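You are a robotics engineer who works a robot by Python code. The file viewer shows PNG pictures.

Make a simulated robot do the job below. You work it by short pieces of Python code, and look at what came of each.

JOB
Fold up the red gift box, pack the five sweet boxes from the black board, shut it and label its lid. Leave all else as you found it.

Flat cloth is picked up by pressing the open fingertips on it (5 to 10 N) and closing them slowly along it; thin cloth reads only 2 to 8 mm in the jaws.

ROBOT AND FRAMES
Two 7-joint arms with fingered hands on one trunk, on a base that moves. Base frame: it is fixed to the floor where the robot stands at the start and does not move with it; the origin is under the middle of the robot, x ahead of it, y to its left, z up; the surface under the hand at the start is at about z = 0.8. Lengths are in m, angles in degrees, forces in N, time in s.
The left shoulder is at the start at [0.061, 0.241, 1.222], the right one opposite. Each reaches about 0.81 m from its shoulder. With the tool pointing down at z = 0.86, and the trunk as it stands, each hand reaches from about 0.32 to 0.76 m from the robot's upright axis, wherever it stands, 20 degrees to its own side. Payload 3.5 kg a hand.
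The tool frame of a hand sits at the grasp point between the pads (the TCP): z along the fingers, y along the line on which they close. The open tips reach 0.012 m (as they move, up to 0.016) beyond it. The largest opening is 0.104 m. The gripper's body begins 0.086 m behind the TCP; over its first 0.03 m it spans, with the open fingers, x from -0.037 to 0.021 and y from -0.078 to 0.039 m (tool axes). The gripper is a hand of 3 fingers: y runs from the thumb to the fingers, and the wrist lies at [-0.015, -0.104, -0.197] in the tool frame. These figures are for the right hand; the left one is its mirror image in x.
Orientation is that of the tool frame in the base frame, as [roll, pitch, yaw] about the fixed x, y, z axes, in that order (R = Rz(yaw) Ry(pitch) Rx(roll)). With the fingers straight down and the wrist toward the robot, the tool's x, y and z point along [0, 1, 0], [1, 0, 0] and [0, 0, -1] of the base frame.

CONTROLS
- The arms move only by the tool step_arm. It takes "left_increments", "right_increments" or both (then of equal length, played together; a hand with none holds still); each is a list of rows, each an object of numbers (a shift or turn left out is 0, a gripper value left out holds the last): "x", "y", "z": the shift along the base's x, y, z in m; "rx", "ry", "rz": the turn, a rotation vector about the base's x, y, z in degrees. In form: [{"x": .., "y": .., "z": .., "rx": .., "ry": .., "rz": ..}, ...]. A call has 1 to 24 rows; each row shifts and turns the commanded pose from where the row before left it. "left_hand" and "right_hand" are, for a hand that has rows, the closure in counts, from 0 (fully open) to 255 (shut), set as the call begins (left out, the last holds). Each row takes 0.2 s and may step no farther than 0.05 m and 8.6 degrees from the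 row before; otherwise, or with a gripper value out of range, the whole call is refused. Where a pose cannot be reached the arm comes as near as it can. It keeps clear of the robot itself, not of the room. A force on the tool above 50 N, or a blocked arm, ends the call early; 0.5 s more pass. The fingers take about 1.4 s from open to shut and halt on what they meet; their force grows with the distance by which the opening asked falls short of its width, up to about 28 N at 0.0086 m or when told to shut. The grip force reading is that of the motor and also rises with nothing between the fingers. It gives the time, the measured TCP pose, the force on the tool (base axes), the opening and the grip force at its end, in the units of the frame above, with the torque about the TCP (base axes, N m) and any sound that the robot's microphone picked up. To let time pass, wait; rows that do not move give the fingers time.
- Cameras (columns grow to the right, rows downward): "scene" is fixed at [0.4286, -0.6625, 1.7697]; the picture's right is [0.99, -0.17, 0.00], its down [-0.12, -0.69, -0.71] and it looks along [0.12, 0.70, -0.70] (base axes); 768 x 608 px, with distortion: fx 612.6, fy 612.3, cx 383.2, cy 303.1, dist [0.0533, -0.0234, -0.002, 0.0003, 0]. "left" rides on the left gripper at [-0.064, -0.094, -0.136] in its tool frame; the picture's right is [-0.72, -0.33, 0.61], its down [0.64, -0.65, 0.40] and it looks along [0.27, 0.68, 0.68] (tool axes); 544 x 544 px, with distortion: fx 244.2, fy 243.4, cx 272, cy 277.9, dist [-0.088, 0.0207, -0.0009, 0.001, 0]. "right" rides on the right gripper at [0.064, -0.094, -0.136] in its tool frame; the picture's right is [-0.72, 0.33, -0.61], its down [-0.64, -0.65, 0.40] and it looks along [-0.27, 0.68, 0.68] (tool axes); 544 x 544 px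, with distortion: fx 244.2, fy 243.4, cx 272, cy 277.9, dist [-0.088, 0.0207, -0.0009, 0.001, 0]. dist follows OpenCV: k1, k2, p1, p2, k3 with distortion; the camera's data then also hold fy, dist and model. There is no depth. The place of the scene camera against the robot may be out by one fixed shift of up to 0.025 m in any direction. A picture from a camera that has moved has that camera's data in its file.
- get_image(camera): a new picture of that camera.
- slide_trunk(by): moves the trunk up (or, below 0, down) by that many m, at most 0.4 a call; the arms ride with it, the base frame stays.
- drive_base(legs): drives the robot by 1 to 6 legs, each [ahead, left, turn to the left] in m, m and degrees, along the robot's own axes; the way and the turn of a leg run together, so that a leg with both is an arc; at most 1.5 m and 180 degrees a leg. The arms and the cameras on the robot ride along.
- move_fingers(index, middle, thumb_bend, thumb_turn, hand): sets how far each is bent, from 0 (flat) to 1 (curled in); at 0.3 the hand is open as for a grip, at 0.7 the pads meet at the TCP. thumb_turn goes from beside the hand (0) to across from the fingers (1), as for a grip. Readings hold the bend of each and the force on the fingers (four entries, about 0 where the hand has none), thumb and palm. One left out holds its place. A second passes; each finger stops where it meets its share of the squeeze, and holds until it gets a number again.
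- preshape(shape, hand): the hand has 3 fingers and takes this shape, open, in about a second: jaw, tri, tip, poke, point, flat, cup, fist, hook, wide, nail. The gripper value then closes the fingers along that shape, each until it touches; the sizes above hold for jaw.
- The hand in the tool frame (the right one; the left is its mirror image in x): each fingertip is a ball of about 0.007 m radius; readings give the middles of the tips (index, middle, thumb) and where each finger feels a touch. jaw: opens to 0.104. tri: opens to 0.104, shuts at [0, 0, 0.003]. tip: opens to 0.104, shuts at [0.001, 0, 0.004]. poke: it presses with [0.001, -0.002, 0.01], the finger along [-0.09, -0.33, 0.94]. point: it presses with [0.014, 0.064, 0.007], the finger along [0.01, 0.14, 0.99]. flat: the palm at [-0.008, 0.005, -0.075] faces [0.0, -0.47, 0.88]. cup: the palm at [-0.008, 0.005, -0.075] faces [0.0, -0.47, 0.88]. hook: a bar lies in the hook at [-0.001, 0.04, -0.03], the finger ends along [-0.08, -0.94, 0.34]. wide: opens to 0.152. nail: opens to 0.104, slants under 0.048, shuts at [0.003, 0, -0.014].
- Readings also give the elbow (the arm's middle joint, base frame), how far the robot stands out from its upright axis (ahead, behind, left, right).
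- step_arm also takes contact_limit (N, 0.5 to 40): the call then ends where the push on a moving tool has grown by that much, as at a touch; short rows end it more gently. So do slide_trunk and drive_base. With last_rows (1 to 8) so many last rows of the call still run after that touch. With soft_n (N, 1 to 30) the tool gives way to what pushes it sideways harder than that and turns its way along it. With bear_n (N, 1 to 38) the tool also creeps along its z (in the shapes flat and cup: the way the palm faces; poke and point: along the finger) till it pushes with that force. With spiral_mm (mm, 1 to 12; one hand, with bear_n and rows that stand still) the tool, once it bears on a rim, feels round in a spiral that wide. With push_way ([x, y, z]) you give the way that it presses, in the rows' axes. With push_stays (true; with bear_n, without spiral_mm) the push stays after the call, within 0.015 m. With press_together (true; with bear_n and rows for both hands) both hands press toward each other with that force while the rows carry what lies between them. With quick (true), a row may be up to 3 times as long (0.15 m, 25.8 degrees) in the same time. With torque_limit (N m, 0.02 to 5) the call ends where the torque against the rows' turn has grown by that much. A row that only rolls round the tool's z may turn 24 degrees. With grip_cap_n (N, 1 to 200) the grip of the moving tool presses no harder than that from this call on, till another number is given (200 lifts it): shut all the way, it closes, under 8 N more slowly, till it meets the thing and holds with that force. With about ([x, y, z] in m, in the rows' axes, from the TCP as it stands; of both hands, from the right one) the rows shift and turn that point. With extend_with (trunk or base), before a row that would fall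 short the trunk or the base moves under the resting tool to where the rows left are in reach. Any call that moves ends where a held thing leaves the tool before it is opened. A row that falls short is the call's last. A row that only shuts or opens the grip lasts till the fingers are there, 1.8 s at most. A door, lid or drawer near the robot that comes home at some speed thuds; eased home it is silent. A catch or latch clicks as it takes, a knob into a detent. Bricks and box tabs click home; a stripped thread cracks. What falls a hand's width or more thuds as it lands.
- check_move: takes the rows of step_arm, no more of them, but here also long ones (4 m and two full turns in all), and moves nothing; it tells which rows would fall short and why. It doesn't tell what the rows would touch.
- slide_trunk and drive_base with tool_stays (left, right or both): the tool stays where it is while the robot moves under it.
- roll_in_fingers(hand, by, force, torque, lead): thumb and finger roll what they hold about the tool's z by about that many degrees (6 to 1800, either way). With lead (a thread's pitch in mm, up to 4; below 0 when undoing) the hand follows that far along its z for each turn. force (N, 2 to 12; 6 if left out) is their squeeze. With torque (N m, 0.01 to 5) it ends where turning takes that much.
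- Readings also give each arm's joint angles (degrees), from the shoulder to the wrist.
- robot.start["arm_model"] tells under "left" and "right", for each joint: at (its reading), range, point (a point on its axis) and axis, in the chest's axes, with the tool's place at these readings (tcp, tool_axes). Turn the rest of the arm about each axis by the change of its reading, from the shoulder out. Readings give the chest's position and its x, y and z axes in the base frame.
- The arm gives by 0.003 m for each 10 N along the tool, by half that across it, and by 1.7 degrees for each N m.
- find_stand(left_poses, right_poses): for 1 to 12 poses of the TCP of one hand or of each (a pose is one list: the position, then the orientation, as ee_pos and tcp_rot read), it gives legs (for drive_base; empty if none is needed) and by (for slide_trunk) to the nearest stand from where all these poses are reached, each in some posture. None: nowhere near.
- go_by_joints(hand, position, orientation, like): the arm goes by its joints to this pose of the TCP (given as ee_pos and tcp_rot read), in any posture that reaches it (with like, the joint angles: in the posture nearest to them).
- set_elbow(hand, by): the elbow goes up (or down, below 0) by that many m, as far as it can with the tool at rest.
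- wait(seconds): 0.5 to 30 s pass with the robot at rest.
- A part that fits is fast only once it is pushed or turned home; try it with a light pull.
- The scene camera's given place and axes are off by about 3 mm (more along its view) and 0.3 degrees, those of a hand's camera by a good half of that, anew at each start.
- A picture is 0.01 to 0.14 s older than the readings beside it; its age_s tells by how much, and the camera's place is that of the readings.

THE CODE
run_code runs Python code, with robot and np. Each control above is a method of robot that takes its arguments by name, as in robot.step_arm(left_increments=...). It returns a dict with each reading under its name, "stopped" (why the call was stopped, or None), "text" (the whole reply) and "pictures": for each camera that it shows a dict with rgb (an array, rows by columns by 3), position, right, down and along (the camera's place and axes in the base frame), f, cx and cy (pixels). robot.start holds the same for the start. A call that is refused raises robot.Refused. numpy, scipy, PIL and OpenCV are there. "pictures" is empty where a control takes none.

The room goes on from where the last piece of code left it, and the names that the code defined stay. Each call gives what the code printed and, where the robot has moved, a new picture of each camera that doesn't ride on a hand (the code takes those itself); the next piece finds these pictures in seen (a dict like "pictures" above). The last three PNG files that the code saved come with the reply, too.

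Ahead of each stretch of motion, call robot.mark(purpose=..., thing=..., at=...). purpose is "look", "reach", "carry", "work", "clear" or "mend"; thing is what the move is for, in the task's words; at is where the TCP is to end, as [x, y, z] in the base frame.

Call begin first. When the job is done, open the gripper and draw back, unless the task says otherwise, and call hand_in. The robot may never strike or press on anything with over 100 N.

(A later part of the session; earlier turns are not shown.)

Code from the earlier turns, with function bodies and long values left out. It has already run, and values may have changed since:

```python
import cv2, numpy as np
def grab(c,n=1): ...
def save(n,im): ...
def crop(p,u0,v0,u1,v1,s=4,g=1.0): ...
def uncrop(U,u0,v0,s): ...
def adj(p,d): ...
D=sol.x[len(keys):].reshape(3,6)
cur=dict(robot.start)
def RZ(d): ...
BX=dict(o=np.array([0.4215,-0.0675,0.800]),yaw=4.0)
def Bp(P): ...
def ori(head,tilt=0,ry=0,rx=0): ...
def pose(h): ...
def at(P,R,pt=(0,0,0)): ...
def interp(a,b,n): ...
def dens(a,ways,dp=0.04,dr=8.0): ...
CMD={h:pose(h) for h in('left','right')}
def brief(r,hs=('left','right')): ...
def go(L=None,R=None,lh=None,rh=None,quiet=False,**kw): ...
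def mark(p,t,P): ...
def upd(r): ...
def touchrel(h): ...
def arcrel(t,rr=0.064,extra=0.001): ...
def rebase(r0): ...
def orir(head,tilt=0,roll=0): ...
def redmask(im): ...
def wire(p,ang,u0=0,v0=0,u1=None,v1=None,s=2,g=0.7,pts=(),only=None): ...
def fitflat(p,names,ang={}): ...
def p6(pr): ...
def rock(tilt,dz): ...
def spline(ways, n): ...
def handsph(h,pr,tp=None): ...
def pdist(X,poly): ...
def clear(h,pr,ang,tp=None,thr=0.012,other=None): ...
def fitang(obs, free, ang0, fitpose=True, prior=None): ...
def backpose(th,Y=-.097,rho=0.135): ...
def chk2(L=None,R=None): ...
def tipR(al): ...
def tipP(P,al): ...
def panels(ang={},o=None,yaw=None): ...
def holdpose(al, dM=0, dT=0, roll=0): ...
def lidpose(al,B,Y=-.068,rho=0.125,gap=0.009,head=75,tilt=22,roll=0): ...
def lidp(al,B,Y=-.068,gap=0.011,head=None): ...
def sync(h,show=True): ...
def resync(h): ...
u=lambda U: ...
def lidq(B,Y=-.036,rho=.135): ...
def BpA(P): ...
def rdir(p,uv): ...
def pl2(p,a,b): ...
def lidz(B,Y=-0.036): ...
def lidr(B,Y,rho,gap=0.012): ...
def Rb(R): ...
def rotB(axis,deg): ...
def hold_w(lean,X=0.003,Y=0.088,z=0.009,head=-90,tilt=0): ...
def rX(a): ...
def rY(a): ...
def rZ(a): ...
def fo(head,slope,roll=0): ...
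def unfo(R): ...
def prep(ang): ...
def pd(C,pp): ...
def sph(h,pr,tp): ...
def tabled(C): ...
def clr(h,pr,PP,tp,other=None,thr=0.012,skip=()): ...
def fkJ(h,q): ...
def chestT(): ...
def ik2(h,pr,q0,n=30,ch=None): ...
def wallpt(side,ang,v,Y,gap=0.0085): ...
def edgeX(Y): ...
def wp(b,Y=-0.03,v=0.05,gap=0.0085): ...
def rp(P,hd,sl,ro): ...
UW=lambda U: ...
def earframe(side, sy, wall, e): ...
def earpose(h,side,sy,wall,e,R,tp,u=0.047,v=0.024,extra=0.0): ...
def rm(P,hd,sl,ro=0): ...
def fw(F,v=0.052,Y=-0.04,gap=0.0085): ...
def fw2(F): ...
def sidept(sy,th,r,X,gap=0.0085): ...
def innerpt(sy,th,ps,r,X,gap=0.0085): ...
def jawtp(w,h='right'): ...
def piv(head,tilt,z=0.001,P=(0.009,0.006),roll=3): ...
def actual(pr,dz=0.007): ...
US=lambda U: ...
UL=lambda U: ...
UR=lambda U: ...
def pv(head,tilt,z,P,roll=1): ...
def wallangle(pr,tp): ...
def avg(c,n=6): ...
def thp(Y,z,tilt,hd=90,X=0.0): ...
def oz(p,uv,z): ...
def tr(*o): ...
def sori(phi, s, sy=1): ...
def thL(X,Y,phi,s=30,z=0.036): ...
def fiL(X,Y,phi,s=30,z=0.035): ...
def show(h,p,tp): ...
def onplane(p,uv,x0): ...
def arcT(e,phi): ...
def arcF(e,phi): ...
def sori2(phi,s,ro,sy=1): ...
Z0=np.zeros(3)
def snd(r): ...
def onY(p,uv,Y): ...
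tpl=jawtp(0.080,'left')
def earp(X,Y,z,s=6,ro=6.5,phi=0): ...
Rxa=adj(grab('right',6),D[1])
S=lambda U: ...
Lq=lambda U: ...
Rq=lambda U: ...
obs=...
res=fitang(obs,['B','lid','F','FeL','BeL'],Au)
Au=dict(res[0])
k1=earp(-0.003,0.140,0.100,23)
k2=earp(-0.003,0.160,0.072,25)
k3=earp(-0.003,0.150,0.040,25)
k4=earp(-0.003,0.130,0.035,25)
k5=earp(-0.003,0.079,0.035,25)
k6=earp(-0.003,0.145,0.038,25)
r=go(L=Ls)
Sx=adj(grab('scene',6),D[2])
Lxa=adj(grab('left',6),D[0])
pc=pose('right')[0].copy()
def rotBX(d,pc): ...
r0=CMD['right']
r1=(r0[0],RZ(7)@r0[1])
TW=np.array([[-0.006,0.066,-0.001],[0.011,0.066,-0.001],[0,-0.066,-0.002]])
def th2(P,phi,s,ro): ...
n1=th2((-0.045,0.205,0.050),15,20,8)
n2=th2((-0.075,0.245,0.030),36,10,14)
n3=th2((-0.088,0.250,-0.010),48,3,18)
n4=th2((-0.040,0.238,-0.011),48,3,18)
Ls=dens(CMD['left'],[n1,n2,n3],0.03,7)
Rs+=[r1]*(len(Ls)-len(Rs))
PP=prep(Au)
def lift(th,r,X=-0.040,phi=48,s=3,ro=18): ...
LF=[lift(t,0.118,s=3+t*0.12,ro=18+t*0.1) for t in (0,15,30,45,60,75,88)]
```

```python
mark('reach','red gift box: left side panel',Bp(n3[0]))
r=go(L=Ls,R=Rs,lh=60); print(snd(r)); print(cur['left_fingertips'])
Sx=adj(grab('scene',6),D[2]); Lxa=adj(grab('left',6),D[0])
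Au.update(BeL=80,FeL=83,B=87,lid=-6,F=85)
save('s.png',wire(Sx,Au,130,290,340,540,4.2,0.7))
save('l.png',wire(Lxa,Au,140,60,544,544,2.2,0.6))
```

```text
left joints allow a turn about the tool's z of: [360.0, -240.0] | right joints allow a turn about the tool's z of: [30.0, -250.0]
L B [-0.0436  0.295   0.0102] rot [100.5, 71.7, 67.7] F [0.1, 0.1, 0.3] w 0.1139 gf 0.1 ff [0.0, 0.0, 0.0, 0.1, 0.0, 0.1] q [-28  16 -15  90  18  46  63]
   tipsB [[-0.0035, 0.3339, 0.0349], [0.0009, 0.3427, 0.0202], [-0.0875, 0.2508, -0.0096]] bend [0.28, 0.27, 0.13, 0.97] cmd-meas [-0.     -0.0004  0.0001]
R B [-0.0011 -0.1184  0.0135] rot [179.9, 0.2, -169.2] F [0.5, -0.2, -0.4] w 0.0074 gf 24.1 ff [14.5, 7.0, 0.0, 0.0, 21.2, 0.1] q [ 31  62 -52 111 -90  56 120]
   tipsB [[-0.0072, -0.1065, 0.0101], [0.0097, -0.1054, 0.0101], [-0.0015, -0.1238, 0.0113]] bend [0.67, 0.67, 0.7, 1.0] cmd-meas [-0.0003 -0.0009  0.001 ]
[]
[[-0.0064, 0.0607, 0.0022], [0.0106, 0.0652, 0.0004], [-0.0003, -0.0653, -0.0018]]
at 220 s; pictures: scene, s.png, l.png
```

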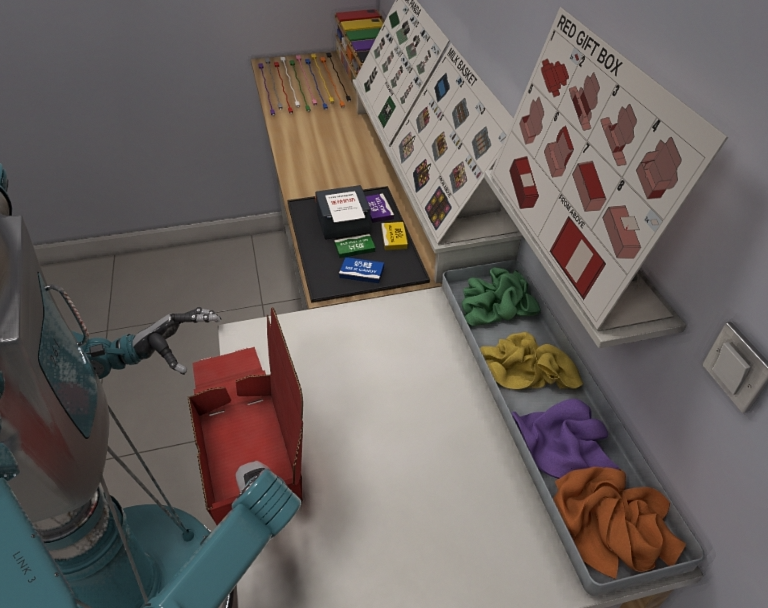

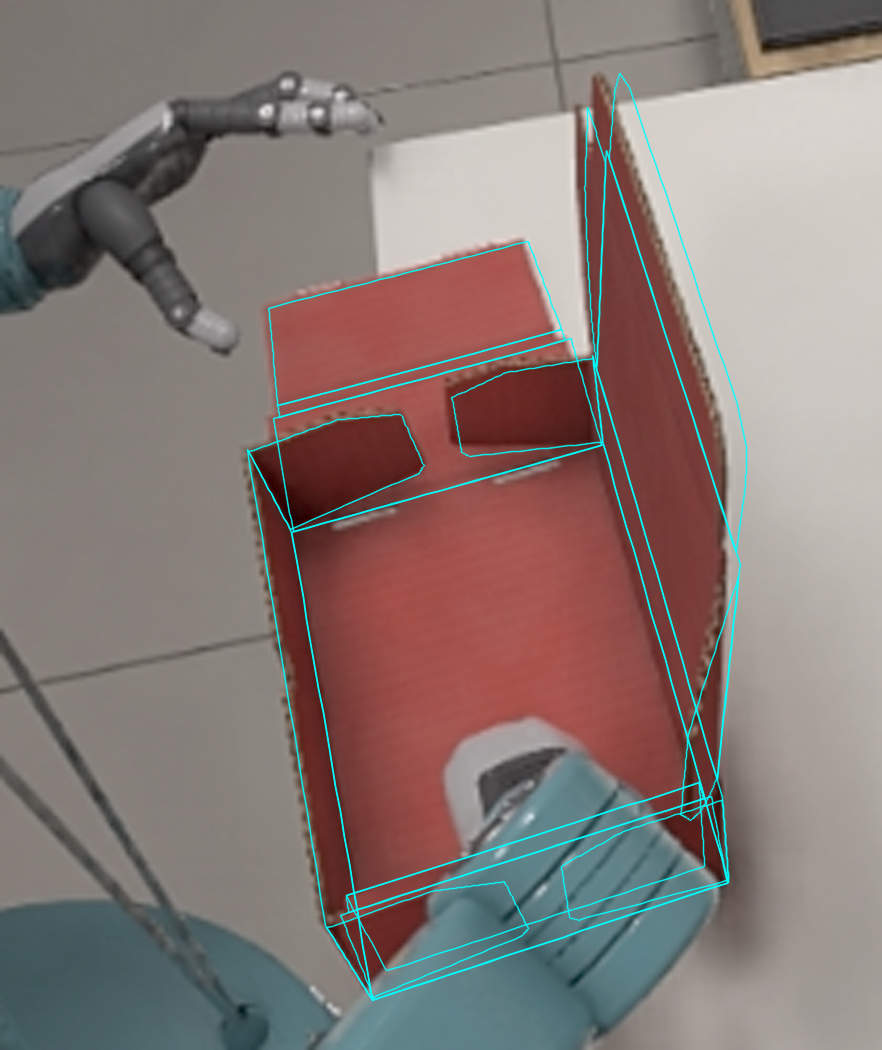

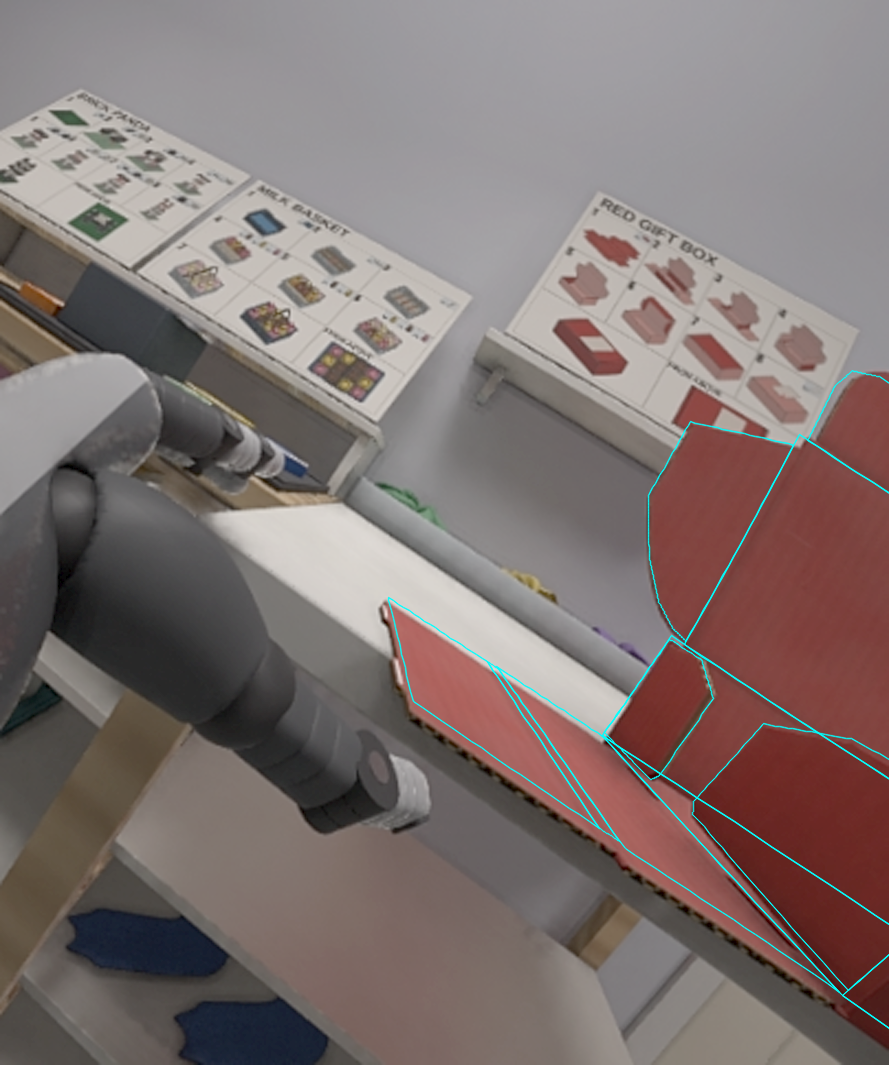

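```python
tpr=jawtp(0.030); midr=(tpr[1]+tpr[2])/2
def rside(X,Y,z,s,ro=0,phi=0,mp=None): return at(np.array([X,Y,z]),sori2(phi,s,ro,-1) if ro else sori(phi,s,-1),midr if mp is None else mp)
r0=CMD['right']
ra=(r0[0]+np.array([0,0,0.035]),r0[1]); rb=at(np.array([-0.002,-0.112,0.088]),ori(80,3),Z0)
rc=at(np.array([0.0,-0.085,0.095]),ori(50,6),Z0); rd=rside(0.008,-0.04,0.065,76,0,-14); re_=rside(0.010,-0.02,0.020,70,4); rf=rside(0.010,-0.02,0.003,70,4)
print(np.round(rd[1],2),np.round(re_[1],2))
Rs=[r0]+dens(r0,[ra,rb,rc,rd,re_],0.035,8)
PP=prep(Au)
for p in Rs+[rf]: print(show('right',p,tpr),clr('right',p,PP,tpr,thr=0.008))
print(len(Rs),chk2(R=Rs+[rf]))
```

```text
[[-0.39  0.91 -0.1 ]
 [ 0.89  0.4   0.22]
 [ 0.24  0.   -0.97]] [[-0.23  0.97 -0.06]
 [ 0.91  0.24  0.34]
 [ 0.34  0.02 -0.94]]
[[-0.008, -0.097, 0.01], [0.009, -0.097, 0.01], [-0.001, -0.142, 0.011]] {'idx-base': 1, 'mid-base': 1, 'idx-iR': 4, 'mid-iR': 4, 'idx-table': 3, 'mid-table': 3, 'thb-table': 3}
[[-0.008, -0.097, 0.045], [0.009, -0.097, 0.045], [-0.001, -0.142, 0.046]] {'idx-iR': 4, 'mid-iR': 4}
[[-0.006, -0.093, 0.065], [0.011, -0.094, 0.065], [-0.004, -0.138, 0.065]] {'mid-sR': 7, 'idx-iR': 8, 'mid-iR': 7}
[[-0.004, -0.089, 0.085], [0.013, -0.092, 0.085], [-0.006, -0.134, 0.084]] {}
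[[-0.001, -0.082, 0.087], [0.016, -0.087, 0.087], [-0.008, -0.127, 0.085]] {}
[[0.003, -0.076, 0.089], [0.018, -0.083, 0.089], [-0.01, -0.119, 0.087]] {}
[[0.006, -0.07, 0.091], [0.021, -0.079, 0.091], [-0.013, -0.111, 0.088]] {}
[[0.01, -0.064, 0.093], [0.023, -0.075, 0.093], [-0.014, -0.102, 0.09]] {}
[[0.014, -0.055, 0.088], [0.025, -0.068, 0.088], [-0.015, -0.09, 0.085]] {}
[[0.017, -0.047, 0.083], [0.027, -0.061, 0.082], [-0.016, -0.078, 0.08]] {}
[[0.021, -0.039, 0.078], [0.029, -0.054, 0.076], [-0.016, -0.066, 0.076]] {}
[[0.024, -0.031, 0.073], [0.03, -0.047, 0.069], [-0.016, -0.053, 0.071]] {}
[[0.027, -0.024, 0.067], [0.031, -0.04, 0.063], [-0.015, -0.04, 0.067]] {}
[[0.029, -0.016, 0.046], [0.032, -0.032, 0.041], [-0.014, -0.028, 0.044]] {'midP-lid': 6, 'mid-lid': 6}
[[0.032, -0.008, 0.024], [0.033, -0.024, 0.018], [-0.013, -0.016, 0.022]] {'midP-B': 4, 'mid-B': 4, 'midP-lid': 7, 'mid-lid': 7}
[[0.032, -0.008, 0.007], [0.033, -0.024, 0.001], [-0.013, -0.016, 0.005]] {'idx-base': -2, 'mid-base': -8, 'thb-base': -5, 'midP-B': 3, 'mid-B': 3, 'idx-table': 0, 'mid-table': -6, 'thb-table': -3}
15 right hand would fall short: row 13, 14, 15 (row 13: joint 5, 7 at its end (1 is at the shoulder); short by 0.005 m and 3.0 degrees; another posture of the arm reaches the last pose; with extend_with the robot looks for a place from which the rows are in reach)
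right fingertips at the last pose, as now bent (base frame): [[0.319, -0.041, 0.808], [0.323, -0.057, 0.803], [0.303, -0.051, 0.807]]
at 220 s; pictures: scene
```

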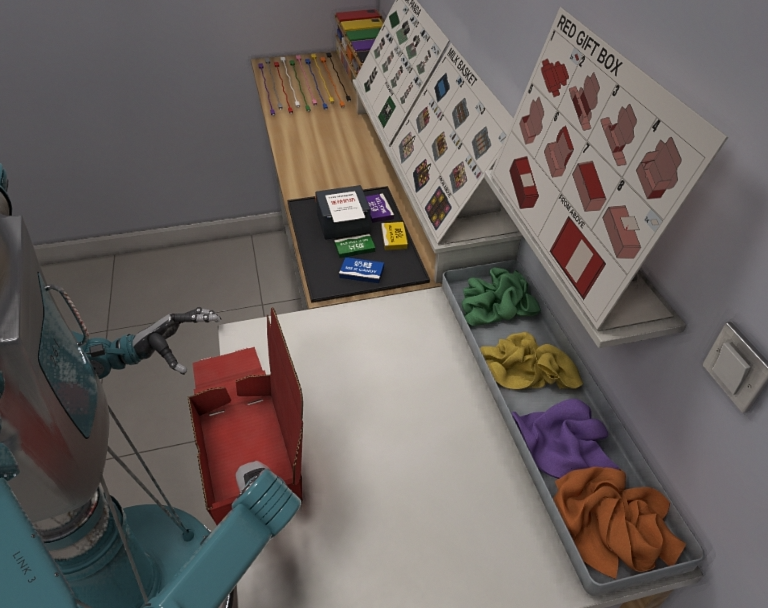

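```python
rb=at(np.array([-0.001,-0.114,0.086]),ori(88,0),Z0); rc=at(np.array([0.002,-0.085,0.090]),ori(84,0),Z0); rd=at(np.array([0.006,-0.055,0.078]),ori(80,0),Z0)
re_=at(np.array([0.008,-0.045,0.040]),ori(78,-1),Z0); rf=at(np.array([0.008,-0.045,0.018]),ori(78,-1),Z0); rg=at(np.array([0.008,-0.045,0.0085]),ori(78,-1),Z0)
Rs=[r0]+dens(r0,[ra,rb,rc,rd,re_,rf],0.035,8)+interp(rf,rg,2)
for p in Rs: print(show('right',p,tpr),clr('right',p,PP,tpr,thr=0.008))
n3b=th2((-0.070,0.245,-0.014),48,3,18); n4=th2((-0.040,0.237,-0.0135),48,3,18)
Ls=[CMD['left']]*(len(Rs)-4)+interp(CMD['left'],n3b,2)+interp(n3b,n4,2)
ck=chk2(L=Ls,R=Rs); print(ck)
if ck.startswith('every'):
    mark('reach','red gift box: floor, to hold it down',Bp(rg[0]))
    r=go(R=Rs,L=Ls,rh=181); print(snd(r))
    Sx=adj(grab('scene',4),D[2]); Lxa=adj(grab('left',4),D[0])
    save('s.png',wire(Sx,Au,130,290,340,540,4.2,0.7))
    save('l.png',wire(Lxa,Au,140,60,544,544,2.2,0.6))
```

```text
[[-0.008, -0.097, 0.01], [0.009, -0.097, 0.01], [-0.001, -0.142, 0.011]] {'idx-base': 1, 'mid-base': 1, 'idx-iR': 4, 'mid-iR': 4, 'idx-table': 3, 'mid-table': 3, 'thb-table': 3}
[[-0.008, -0.097, 0.045], [0.009, -0.097, 0.045], [-0.001, -0.142, 0.046]] {'idx-iR': 4, 'mid-iR': 4}
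[[-0.007, -0.095, 0.064], [0.01, -0.095, 0.064], [-0.001, -0.139, 0.065]] {'idx-sR': 7, 'mid-sR': 7, 'idx-iR': 6, 'mid-iR': 6}
[[-0.006, -0.092, 0.082], [0.011, -0.092, 0.082], [-0.002, -0.137, 0.083]] {}
[[-0.002, -0.062, 0.086], [0.015, -0.064, 0.086], [-0.0, -0.108, 0.087]] {}
[[0.004, -0.032, 0.074], [0.021, -0.035, 0.074], [0.002, -0.077, 0.075]] {}
[[0.005, -0.027, 0.055], [0.022, -0.031, 0.055], [0.003, -0.072, 0.056]] {}
[[0.007, -0.022, 0.036], [0.023, -0.026, 0.036], [0.003, -0.067, 0.037]] {}
[[0.007, -0.022, 0.014], [0.023, -0.026, 0.014], [0.003, -0.067, 0.015]] {'idx-base': 5, 'mid-base': 5, 'thb-base': 5, 'idx-table': 7, 'mid-table': 7, 'thb-table': 7}
[[0.007, -0.022, 0.009], [0.023, -0.026, 0.009], [0.003, -0.067, 0.011]] {'idx-base': 0, 'mid-base': 0, 'thb-base': 1, 'idx-table': 2, 'mid-table': 2, 'thb-table': 3}
[[0.007, -0.022, 0.004], [0.023, -0.026, 0.004], [0.003, -0.067, 0.006]] {'idx-base': -5, 'mid-base': -5, 'thb-base': -4, 'idx-table': -3, 'mid-table': -3, 'thb-table': -2}
every row is in reach
left fingertips at the last pose, as now bent (base frame): [[0.284, 0.288, 0.832], [0.286, 0.297, 0.817], [0.215, 0.192, 0.788]]
right fingertips at the last pose, as now bent (base frame): [[0.306, -0.067, 0.806], [0.323, -0.068, 0.806], [0.311, -0.085, 0.807]]
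left joints allow a turn about the tool's z of: [360.0, -80.0] | right joints allow a turn about the tool's z of: [40.0, -280.0]
L B [0.0029 0.2821 0.0094] rot [98.9, 71.7, 66.1] F [-0.4, -0.7, -0.4] w 0.1139 gf 0.1 ff [0.0, 0.1, 0.1, 0.0, 0.1, 0.1] q [-21  14 -16  87  18  42  63]
   tipsB [[0.0445, 0.322, 0.0347], [0.0474, 0.3298, 0.0195], [-0.041, 0.2379, -0.0105]] bend [0.27, 0.27, 0.13, 0.97] cmd-meas [ 0.0015 -0.0003 -0.0026]
R B [ 0.0095 -0.0439  0.0141] rot [-179.2, 0.3, 178.0] F [-0.6, 0.3, 14.0] w 0.0314 gf 0.1 ff [8.9, 0.8, 0.0, 0.0, 3.5, 0.0] q [  32   52  -54  116 -113   54  150]
   tipsB [[0.0085, -0.0213, 0.0104], [0.0246, -0.026, 0.01], [0.0045, -0.0657, 0.0118]] bend [0.59, 0.59, 0.58, 1.0] cmd-meas [-0.0013 -0.0014 -0.0056]
[]
at 223 s; pictures: scene, s.png, l.png
```

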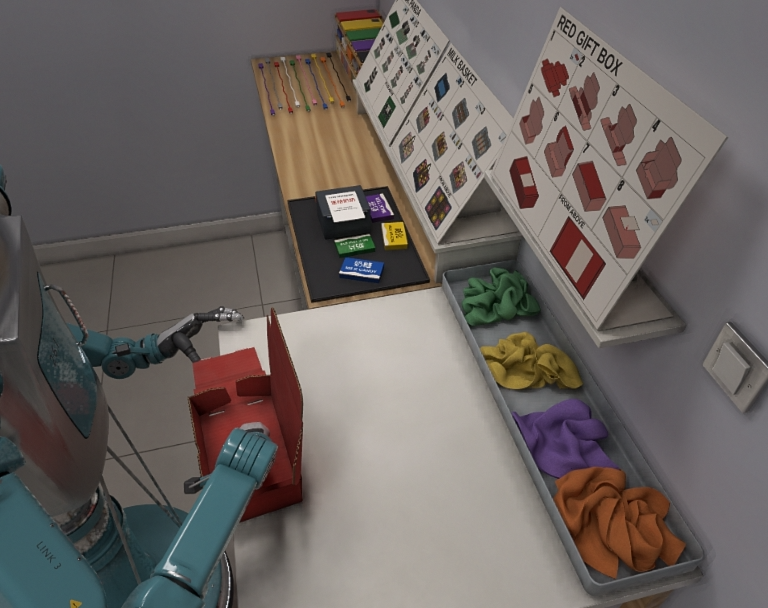

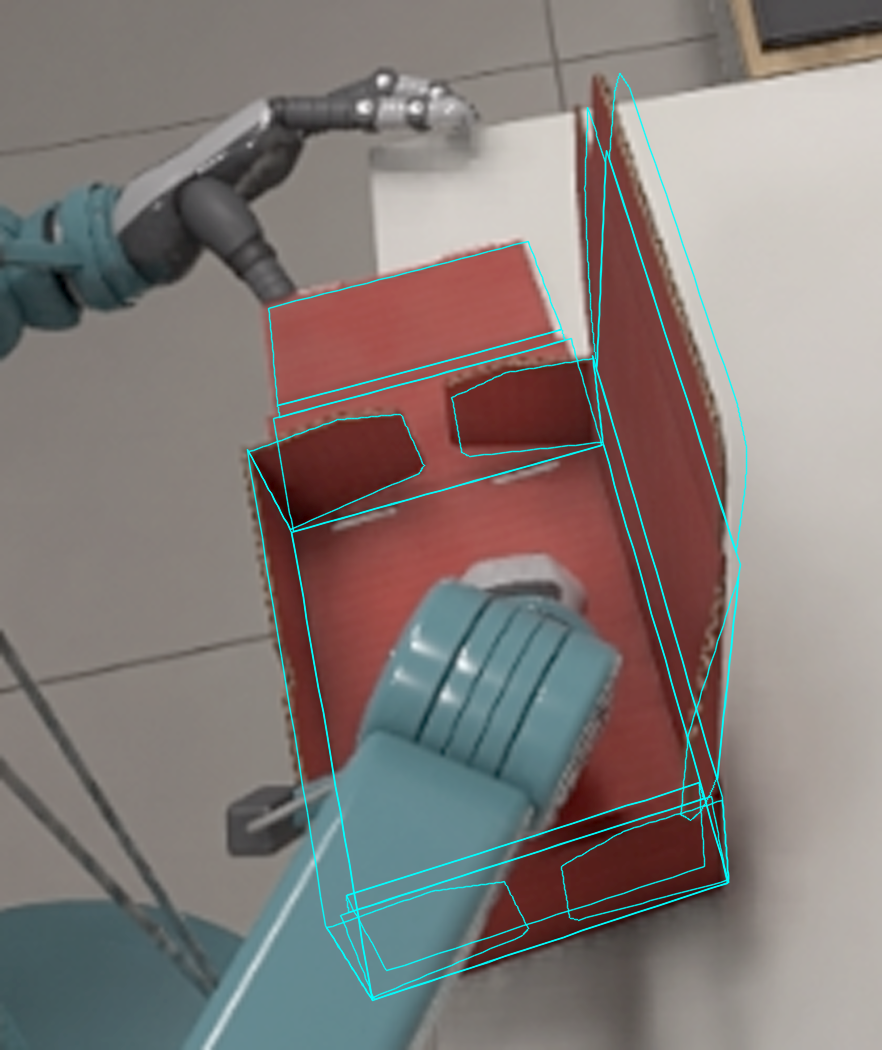

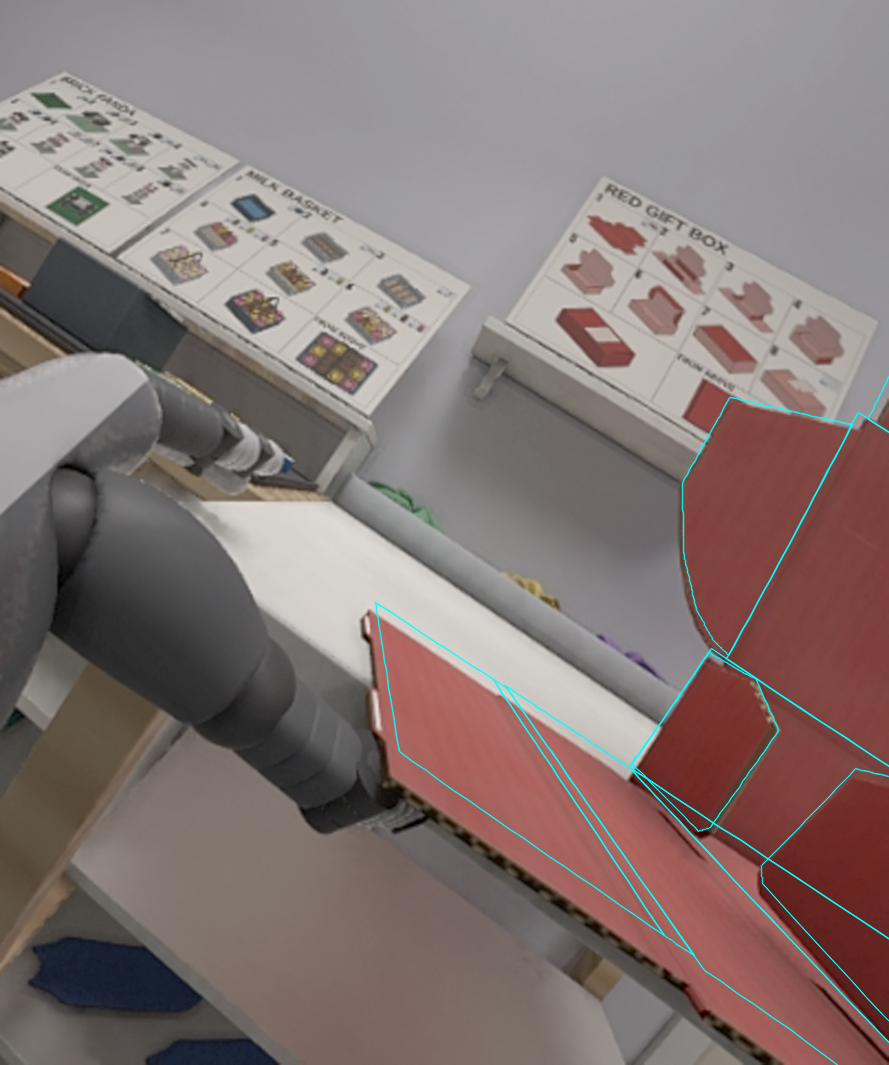

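```python
from scipy.spatial.transform import Rotation as Rot, Slerp
def slerp(Ra,Rb_,t): return Slerp([0,1],Rot.from_matrix([Ra,Rb_]))([t]).as_matrix()[0]
tp4=jawtp(0.040,'left'); T60=np.array([-0.0003,-0.0653,-0.0018])
L1=[at(sidept(1,t,r_,X,0.0095),sori2(48,s,ro),T60) for t,r_,X,s,ro in [(1,0.120,-0.040,3,18),(8,0.117,-0.040,4,19),(16,0.112,-0.039,5,21),(24,0.106,-0.038,6,23),(32,0.101,-0.037,8,25),(40,0.096,-0.036,9,27),(48,0.092,-0.035,11,30)]]
Ra=L1[-1][1]; Rb2=ori(-90,60)
print(np.degrees(np.linalg.norm(Rot.from_matrix(Rb2@Ra.T).as_rotvec())))
N=12; L2=[]
for i in range(1,N+1):
    u=i/N; th=48+(87.5-48)*(1-(1-u)**1.7); r_=0.092+(0.058-0.092)*u; X=-0.035+(0.033)*u
    k=min(1,i/3.5); pt=T60*(1-k)+tp4[2]*k
    L2.append(at(sidept(1,th,r_,X,0.0095),slerp(Ra,Rb2,u),pt))
def thq(Y,z,tilt,X=-0.002): return at(np.array([X,Y,z]),ori(-90,tilt),tp4[2])
L3=[thq(0.1278,z,t) for t,z in [(53,0.058),(46,0.058),(39,0.058),(32,0.058),(25,0.057),(18,0.056),(12,0.054),(9,0.052),(7,0.049)]]
othR=sph('right',pose('right'),np.array(cur['right_fingertips']))
for p in L1[::2]: print(show('left',p,TW))
for p in L2[1::2]+L3[::2]: print(show('left',p,tp4),clr('left',p,PP,tp4,other=othR,thr=0.012))
print(chk2(L=L1[::2]+L2+L3[1::2]+[at(np.array([-0.002,0.115,0.017]),ori(-90,0),Z0)]))
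```

```text
89.67940602294885
[[0.045, 0.325, 0.04], [0.048, 0.33, 0.024], [-0.041, 0.236, -0.007]]
[[0.046, 0.312, 0.075], [0.049, 0.318, 0.059], [-0.04, 0.226, 0.022]]
[[0.048, 0.287, 0.107], [0.051, 0.294, 0.091], [-0.038, 0.206, 0.046]]
[[0.05, 0.257, 0.132], [0.053, 0.265, 0.118], [-0.036, 0.184, 0.063]]
[[0.017, 0.191, 0.119], [0.024, 0.2, 0.106], [-0.017, 0.174, 0.08]] {}
[[0.007, 0.161, 0.117], [0.017, 0.17, 0.107], [-0.024, 0.155, 0.072]] {}
[[0.006, 0.139, 0.12], [0.019, 0.147, 0.113], [-0.018, 0.144, 0.071]] {}
[[0.003, 0.121, 0.119], [0.018, 0.127, 0.114], [-0.013, 0.136, 0.068]] {'thb-FeL': 11}
[[-0.002, 0.108, 0.114], [0.015, 0.111, 0.111], [-0.008, 0.13, 0.064]] {'thb-FeL': 6}
[[-0.008, 0.1, 0.106], [0.009, 0.1, 0.106], [-0.002, 0.128, 0.059]] {'thb-BeL': 7, 'thb-FeL': 4}
[[-0.008, 0.094, 0.101], [0.009, 0.094, 0.101], [-0.002, 0.128, 0.058]] {'thb-BeL': 7, 'thb-FeL': 4}
[[-0.008, 0.085, 0.092], [0.009, 0.085, 0.092], [-0.002, 0.128, 0.058]] {'thb-BeL': 7, 'thb-FeL': 4}
[[-0.008, 0.078, 0.079], [0.009, 0.078, 0.079], [-0.002, 0.128, 0.057]] {'thb-BeL': 6, 'thb-FeL': 3}
[[-0.008, 0.074, 0.064], [0.009, 0.074, 0.064], [-0.002, 0.128, 0.054]] {'thb-BeL': 5, 'thb-FeL': 2}
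[[-0.008, 0.073, 0.055], [0.009, 0.073, 0.055], [-0.002, 0.128, 0.049]] {'thb-BeL': 4, 'thb-FeL': 2}
every row is in reach
left fingertips at the last pose, as now bent (base frame): [[0.278, 0.015, 0.816], [0.295, 0.015, 0.818], [0.262, 0.141, 0.82]]
at 223 s; pictures: scene
```

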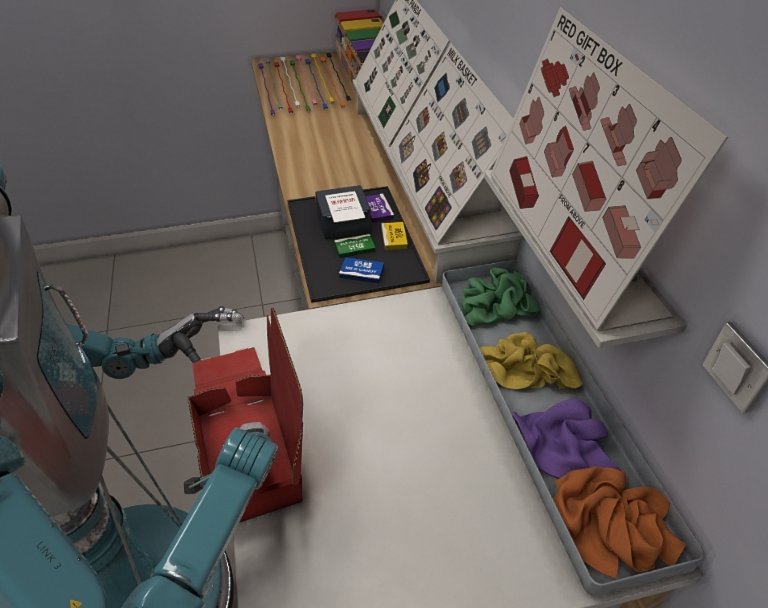

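```python
N=14; L2=[]
fr=np.array([0.01,0.03,0.07,0.13,0.21,0.30,0.39,0.48,0.57,0.66,0.75,0.84,0.93,1.0])
for i in range(1,N+1):
    u=i/N; th=48+(87.5-48)*(1-(1-u)**2); r_=0.058+(0.092-0.058)*(1-u)**1.8; X=-0.035+(0.033)*u
    k=min(1,i/3.5); pt=T60*(1-k)+tp4[2]*k
    p=at(sidept(1,th,r_,X,0.0095),slerp(Ra,Rb2,fr[i-1]),pt); L2.append(p)
    fi=Bp(p[0]+p[1]@(TW[0]*(1-k)+tp4[0]*k)); a=np.radians(th)
    print(i,round(th),'idx normal',round((fi[1]-0.1158)*np.sin(a)-fi[2]*np.cos(a),3),'r',round(np.hypot(fi[1]-0.1158,fi[2]),3))
mark('work','red gift box: left outer wall',Bp(L2[-1][0]))
r=go(L=L1); print(snd(r))
ok=not r.get('stopped') and np.linalg.norm(r['left_wrist_force'])<4
if ok:
    r=go(L=L2,lh=157); print(snd(r))
brief(cur,['right'])
Sx=adj(grab('scene',4),D[2]); Lxa=adj(grab('left',4),D[0]); Rxa=adj(grab('right',4),D[1])
Au.update(oL=87,iL=35,BeL=90,FeL=90)
save('s.png',wire(Sx,Au,130,290,340,540,4.2,0.7))
save('l.png',wire(Lxa,Au,100,100,500,500,2.2,0.6))
save('r.png',wire(Rxa,Au,100,60,450,400,2.5,0.6))
```

```text
1 53 idx normal 0.021 r 0.173
2 58 idx normal 0.02 r 0.152
3 63 idx normal 0.016 r 0.132
4 67 idx normal 0.013 r 0.121
5 71 idx normal 0.01 r 0.118
6 75 idx normal 0.006 r 0.117
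7 78 idx normal 0.002 r 0.115
8 80 idx normal -0.002 r 0.114
9 82 idx normal -0.006 r 0.113
10 84 idx normal -0.01 r 0.112
11 86 idx normal -0.013 r 0.111
12 87 idx normal -0.016 r 0.11
13 87 idx normal -0.019 r 0.108
14 88 idx normal -0.021 r 0.107
left joints allow a turn about the tool's z of: [240.0, -20.0]
L B [0.0072 0.2227 0.0935] rot [111.8, 57.9, 76.4] F [-0.4, 0.2, -1.0] w 0.1139 gf 0.1 ff [0.0, 0.1, 0.1, 0.1, 1.4, 0.0] q [-28   8 -15 112  12  22  45]
   tipsB [[0.0471, 0.2544, 0.1296], [0.0524, 0.265, 0.1166], [-0.0368, 0.1863, 0.0619]] bend [0.27, 0.27, 0.13, 0.98] cmd-meas [ 0.0018 -0.0011  0.0012]
[]
left joints allow a turn about the tool's z of: [230.0, -220.0]
L B [-0.0022  0.1205  0.0831] rot [120.1, -0.3, 10.0] F [0.2, 2.5, 1.9] w 0.0587 gf 0.0 ff [2.5, 0.0, 0.0, 0.1, 0.0, 0.0] q [ 31  36 -60  88 -26  52  63]
   tipsB [[-0.0081, 0.0987, 0.1117], [0.0088, 0.0987, 0.1119], [-0.0019, 0.1373, 0.0483]] bend [0.47, 0.48, 0.48, 1.0] cmd-meas [ 0.0009 -0.0039  0.0012]
[]
left joints allow a turn about the tool's z of: [230.0, -220.0]
R B [ 0.0097 -0.0442  0.0146] rot [-179.7, 0.3, 178.0] F [-0.6, -3.7, 13.6] w 0.0297 gf 0.0 ff [12.2, 1.7, 0.1, 0.0, 0.1, 0.1] q [  32   53  -54  116 -112   54  150]
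   tipsB [[0.0085, -0.0212, 0.0102], [0.0254, -0.0232, 0.0106], [0.0048, -0.0672, 0.0121]] bend [0.59, 0.58, 0.58, 1.0] cmd-meas [-0.0015 -0.0011 -0.0061]
at 229 s; pictures: scene, s.png, l.png, r.png
```

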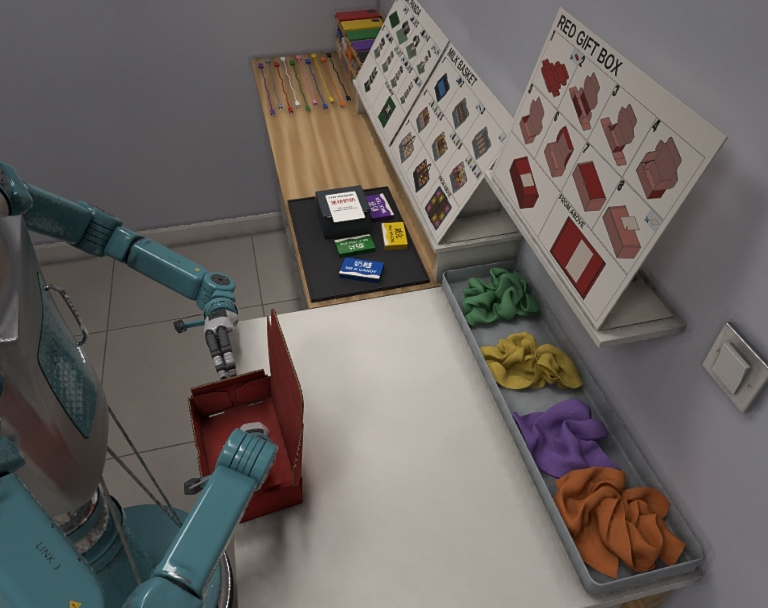

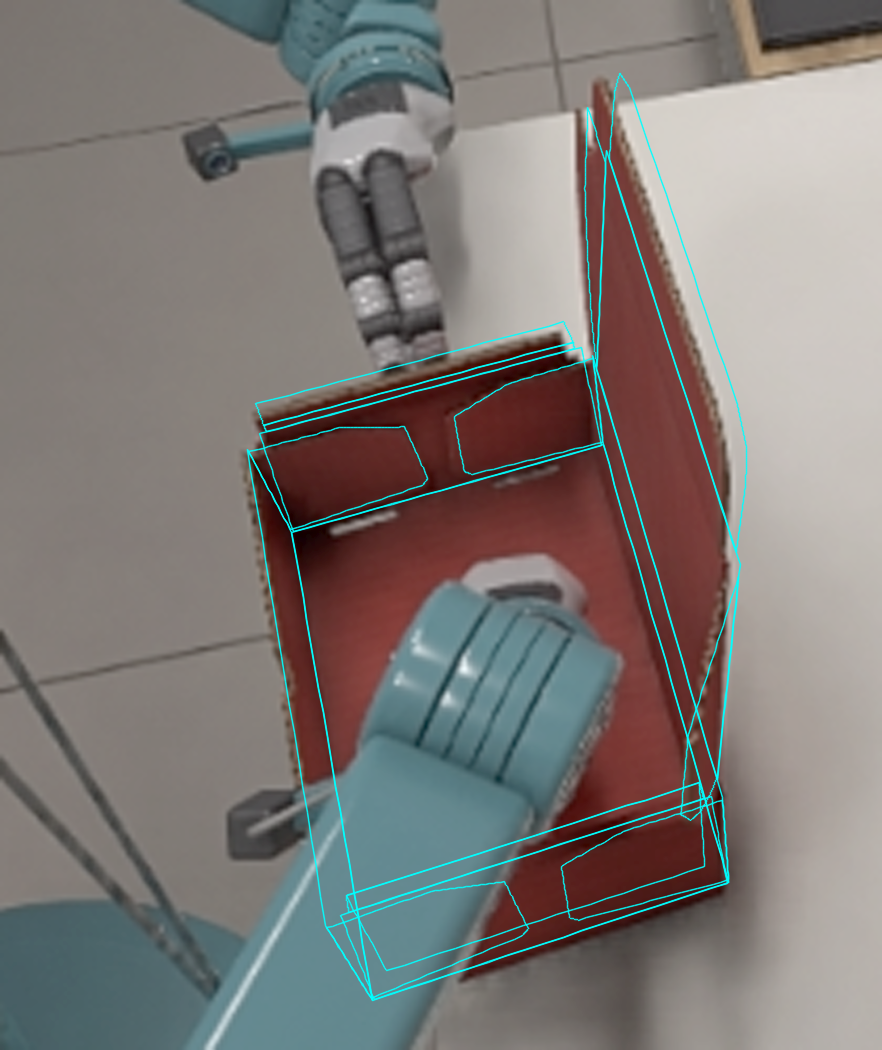

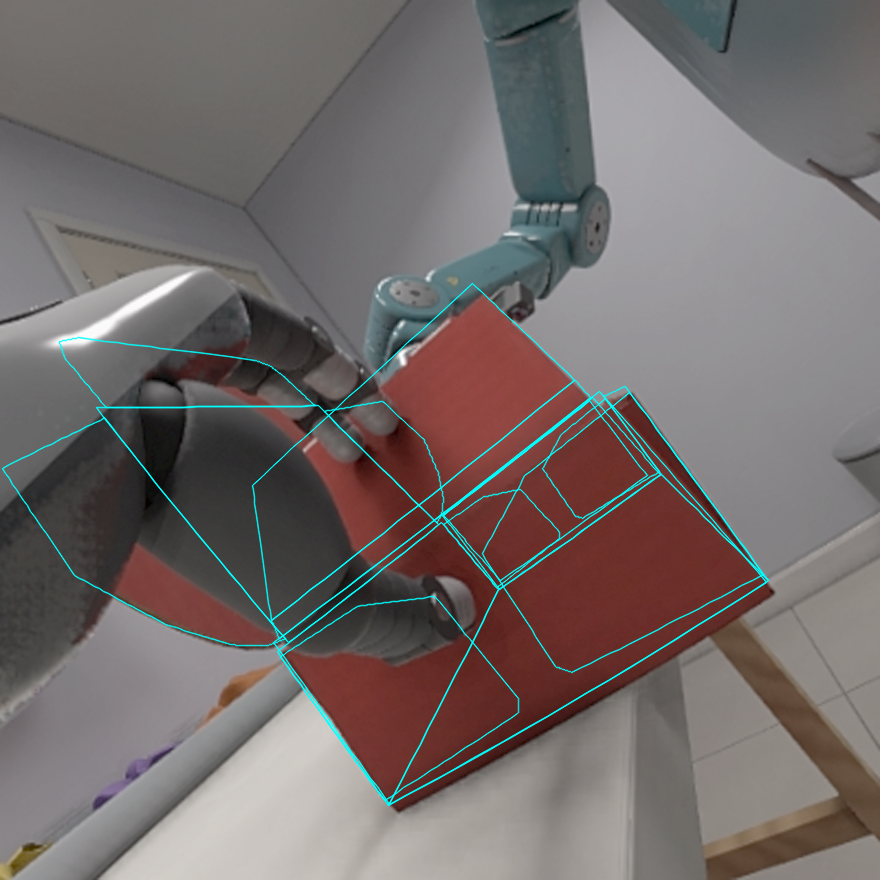

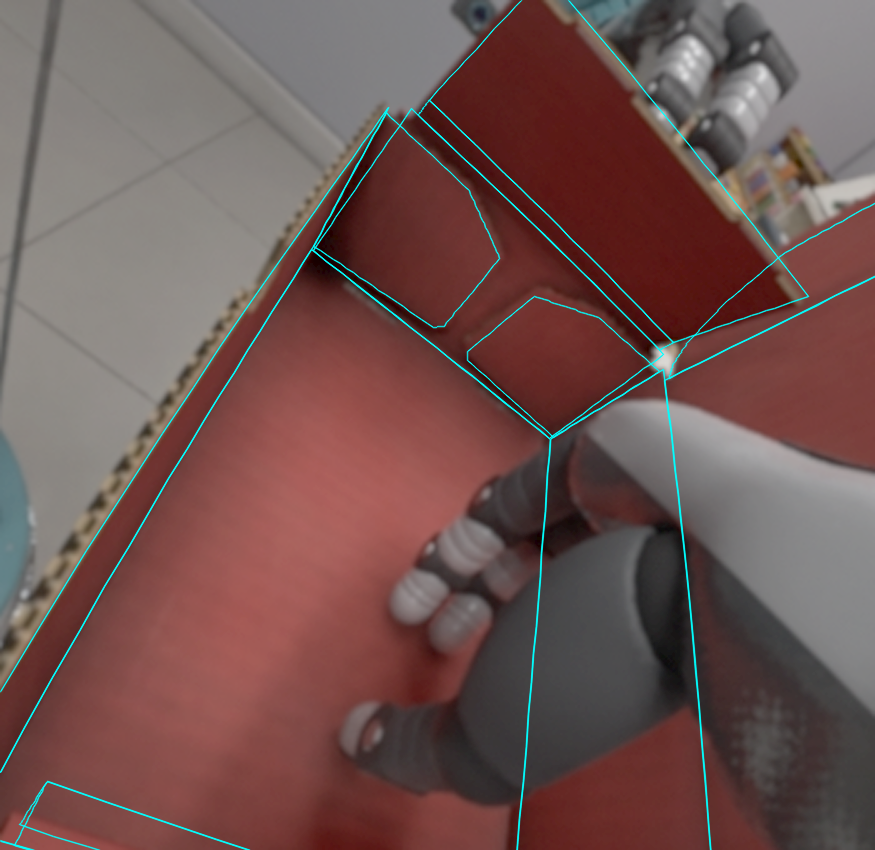

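```python
L3=[thq(Y,z,t) for Y,t,z in [(0.1305,55,0.058),(0.131,48,0.058),(0.131,41,0.058),(0.1305,34,0.058),(0.130,27,0.058),(0.1295,21,0.057),(0.129,16,0.056),(0.1285,12,0.054),(0.128,9,0.052),(0.1278,7,0.0495)]]
mark('work','red gift box: left inner wall',Bp(L3[-1][0]))
r=go(L=L3[:8],lh=188); print(snd(r))
if not r.get('stopped') and r['left_wrist_force'][2]<5:
    r=go(L=L3[8:])
brief(cur,['right'])
Lxa=adj(grab('left',4),D[0]); Rxa=adj(grab('right',4),D[1])
Au.update(oL=88,iL=125)
save('l.png',wire(Lxa,Au,100,100,500,500,2.2,0.6))
save('r.png',wire(Rxa,Au,200,40,450,290,3.5,0.6))
```

```text
left joints allow a turn about the tool's z of: [0.0, 0.0]
L B [-0.003   0.1037  0.0651] rot [168.0, -0.2, 10.0] F [-0.3, -0.2, 2.9] w 0.0395 gf 0.1 ff [0.0, 3.1, 0.1, 0.1, 0.0, 0.0] q [  92   29 -122  110  -88   12  157]
   tipsB [[-0.01, 0.076, 0.0671], [0.0085, 0.0766, 0.0671], [-0.0037, 0.1304, 0.0555]] bend [0.55, 0.55, 0.54, 1.0] cmd-meas [ 0.0013 -0.0015 -0.0024]
[]
left joints allow a turn about the tool's z of: [0.0, 0.0]
L B [-0.002   0.1016  0.0587] rot [173.1, -0.4, 9.8] F [-0.4, -0.6, 3.7] w 0.0399 gf 0.1 ff [0.3, 2.8, 0.0, 0.0, 0.0, 0.1] q [  92   26 -121  109  -97   17  168]
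   tipsB [[-0.009, 0.0738, 0.0582], [0.0085, 0.0737, 0.058], [-0.0025, 0.129, 0.0515]] bend [0.55, 0.54, 0.54, 1.0] cmd-meas [ 0.0002 -0.001  -0.0028]
left joints allow a turn about the tool's z of: [0.0, 0.0]
R B [ 0.0097 -0.0442  0.0144] rot [-179.7, 0.2, 177.9] F [0.4, -2.7, 13.8] w 0.0301 gf 0.1 ff [13.7, 0.1, 0.0, 0.0, 0.1, 0.1] q [  33   53  -56  116 -112   53  150]
   tipsB [[0.0085, -0.0212, 0.01], [0.0247, -0.0249, 0.0102], [0.0048, -0.0672, 0.0119]] bend [0.58, 0.59, 0.58, 1.0] cmd-meas [-0.0015 -0.0011 -0.0059]
at 231 s; pictures: scene, l.png, r.png
```

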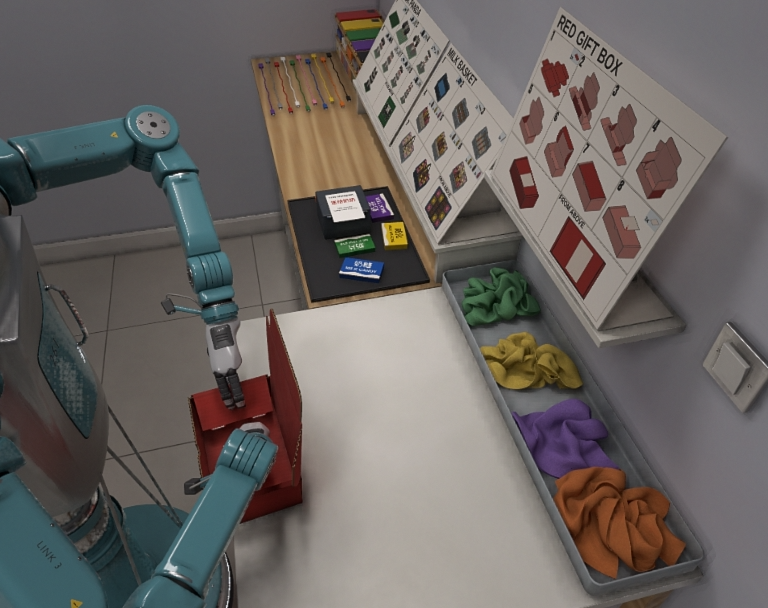

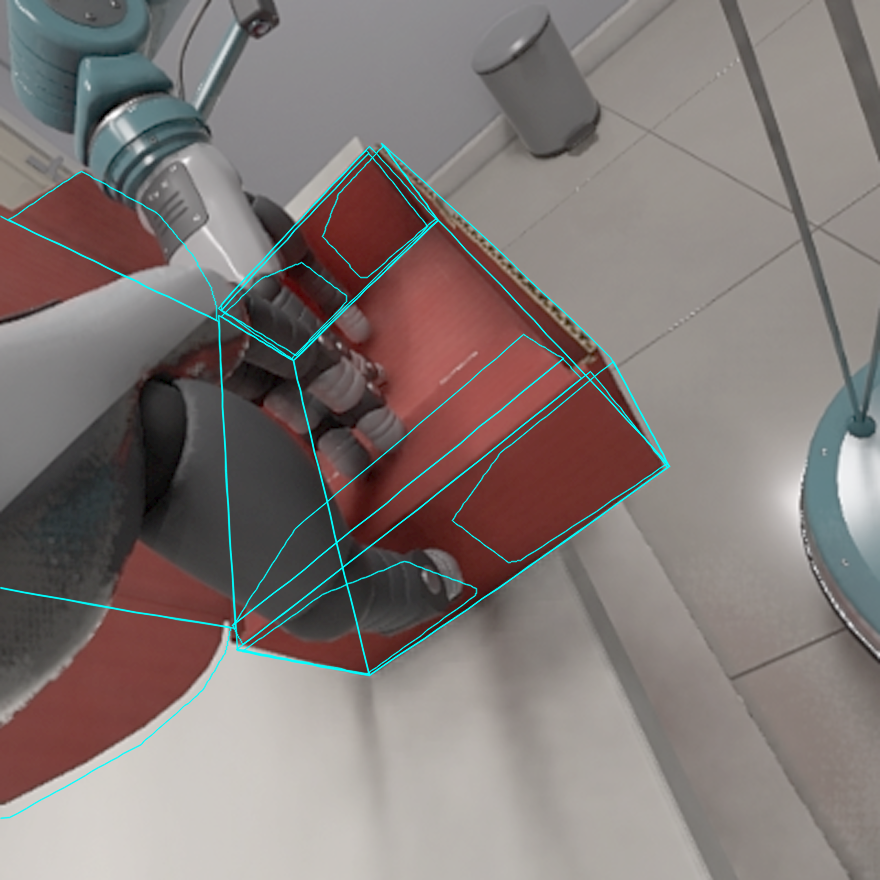

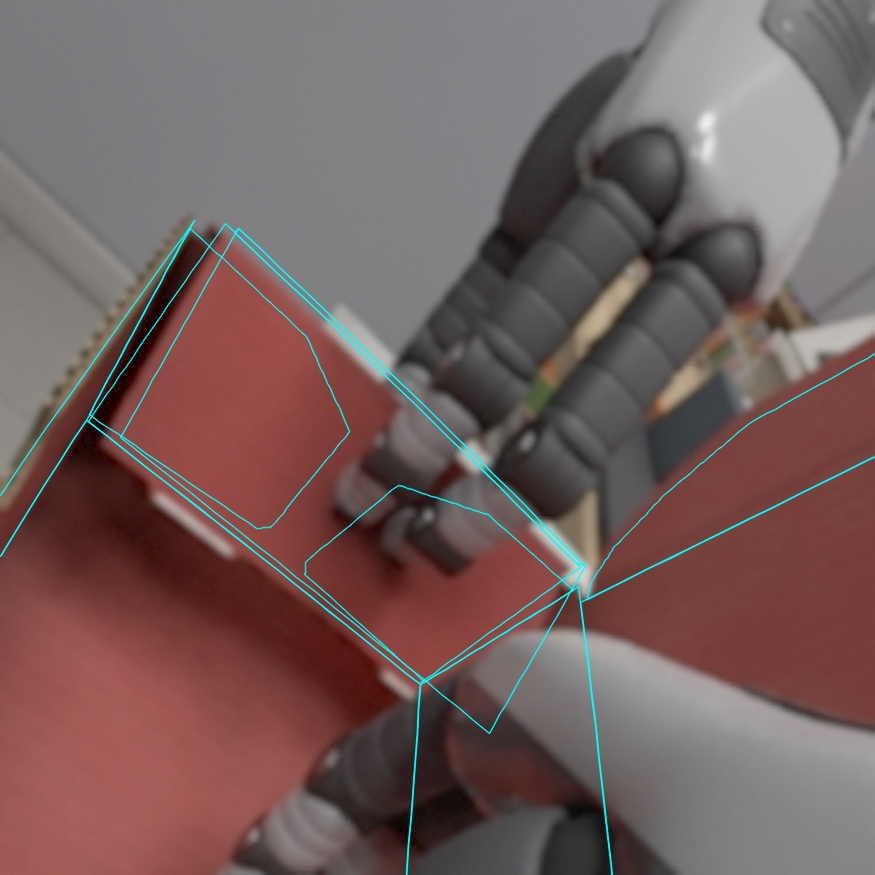

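```python
def lw(Y,z,t=7,X=-0.001): return at(np.array([X,Y,z]),ori(-90,t),Z0)
a1=lw(0.1075,0.040); a2=lw(0.1125,0.024,6); a3=lw(0.1150,0.0175,5)
print(chk2(L=[a1,a2,a3]))
r=go(L=interp(CMD['left'],a1,3)+[a1],lh=211,grip_cap_n=8); print(snd(r))
if not r.get('stopped') and r['left_width']<0.031 and r['left_wrist_force'][2]<8:
    r=go(L=interp(a1,a2,3)+[a2],lh=228,grip_cap_n=8); print(snd(r))
    if not r.get('stopped') and r['left_width']<0.021 and r['left_wrist_force'][2]<8:
        r=go(L=interp(a2,a3,2)+[a3]*4,lh=255,grip_cap_n=6); print(snd(r),r.get('left_touch'))
Lxa=adj(grab('left',4),D[0]); Rxa=adj(grab('right',6),D[1])
save('l.png',crop(Lxa,180,200,430,450,3.5,0.5))
save('r.png',crop(Rxa,205,85,385,265,5.5,0.5))
```

```text
every row is in reach
left fingertips at the last pose, as now bent (base frame): [[0.273, 0.05, 0.817], [0.29, 0.052, 0.817], [0.27, 0.105, 0.813]]
left joints allow a turn about the tool's z of: [0.0, 0.0]
L B [-0.0016  0.1071  0.0416] rot [173.1, -0.4, 9.9] F [0.1, -2.1, 2.1] w 0.0301 gf 4.7 ff [3.5, 0.1, 0.0, 0.0, 0.1, 0.0] q [  88   28 -119  108  -97   18  164]
   tipsB [[-0.0071, 0.0863, 0.0408], [0.0089, 0.0825, 0.0411], [-0.0012, 0.1245, 0.0382]] bend [0.6, 0.58, 0.6, 1.0] cmd-meas [ 0.0006  0.0005 -0.0016]
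[]
left joints allow a turn about the tool's z of: [0.0, 0.0]
L B [-0.0011  0.1112  0.0301] rot [173.4, -0.3, 9.8] F [1.7, -4.5, 9.3] w 0.0223 gf 8.0 ff [8.6, 1.5, 0.1, 0.0, 3.8, 0.0] q [  86   28 -119  106  -97   18  162]
   tipsB [[-0.0078, 0.0929, 0.0287], [0.0104, 0.0922, 0.0296], [-0.0016, 0.124, 0.0262]] bend [0.61, 0.61, 0.62, 1.0] cmd-meas [-0.0001  0.0014 -0.0061]
[]
at 234 s; pictures: scene, l.png, r.png
```

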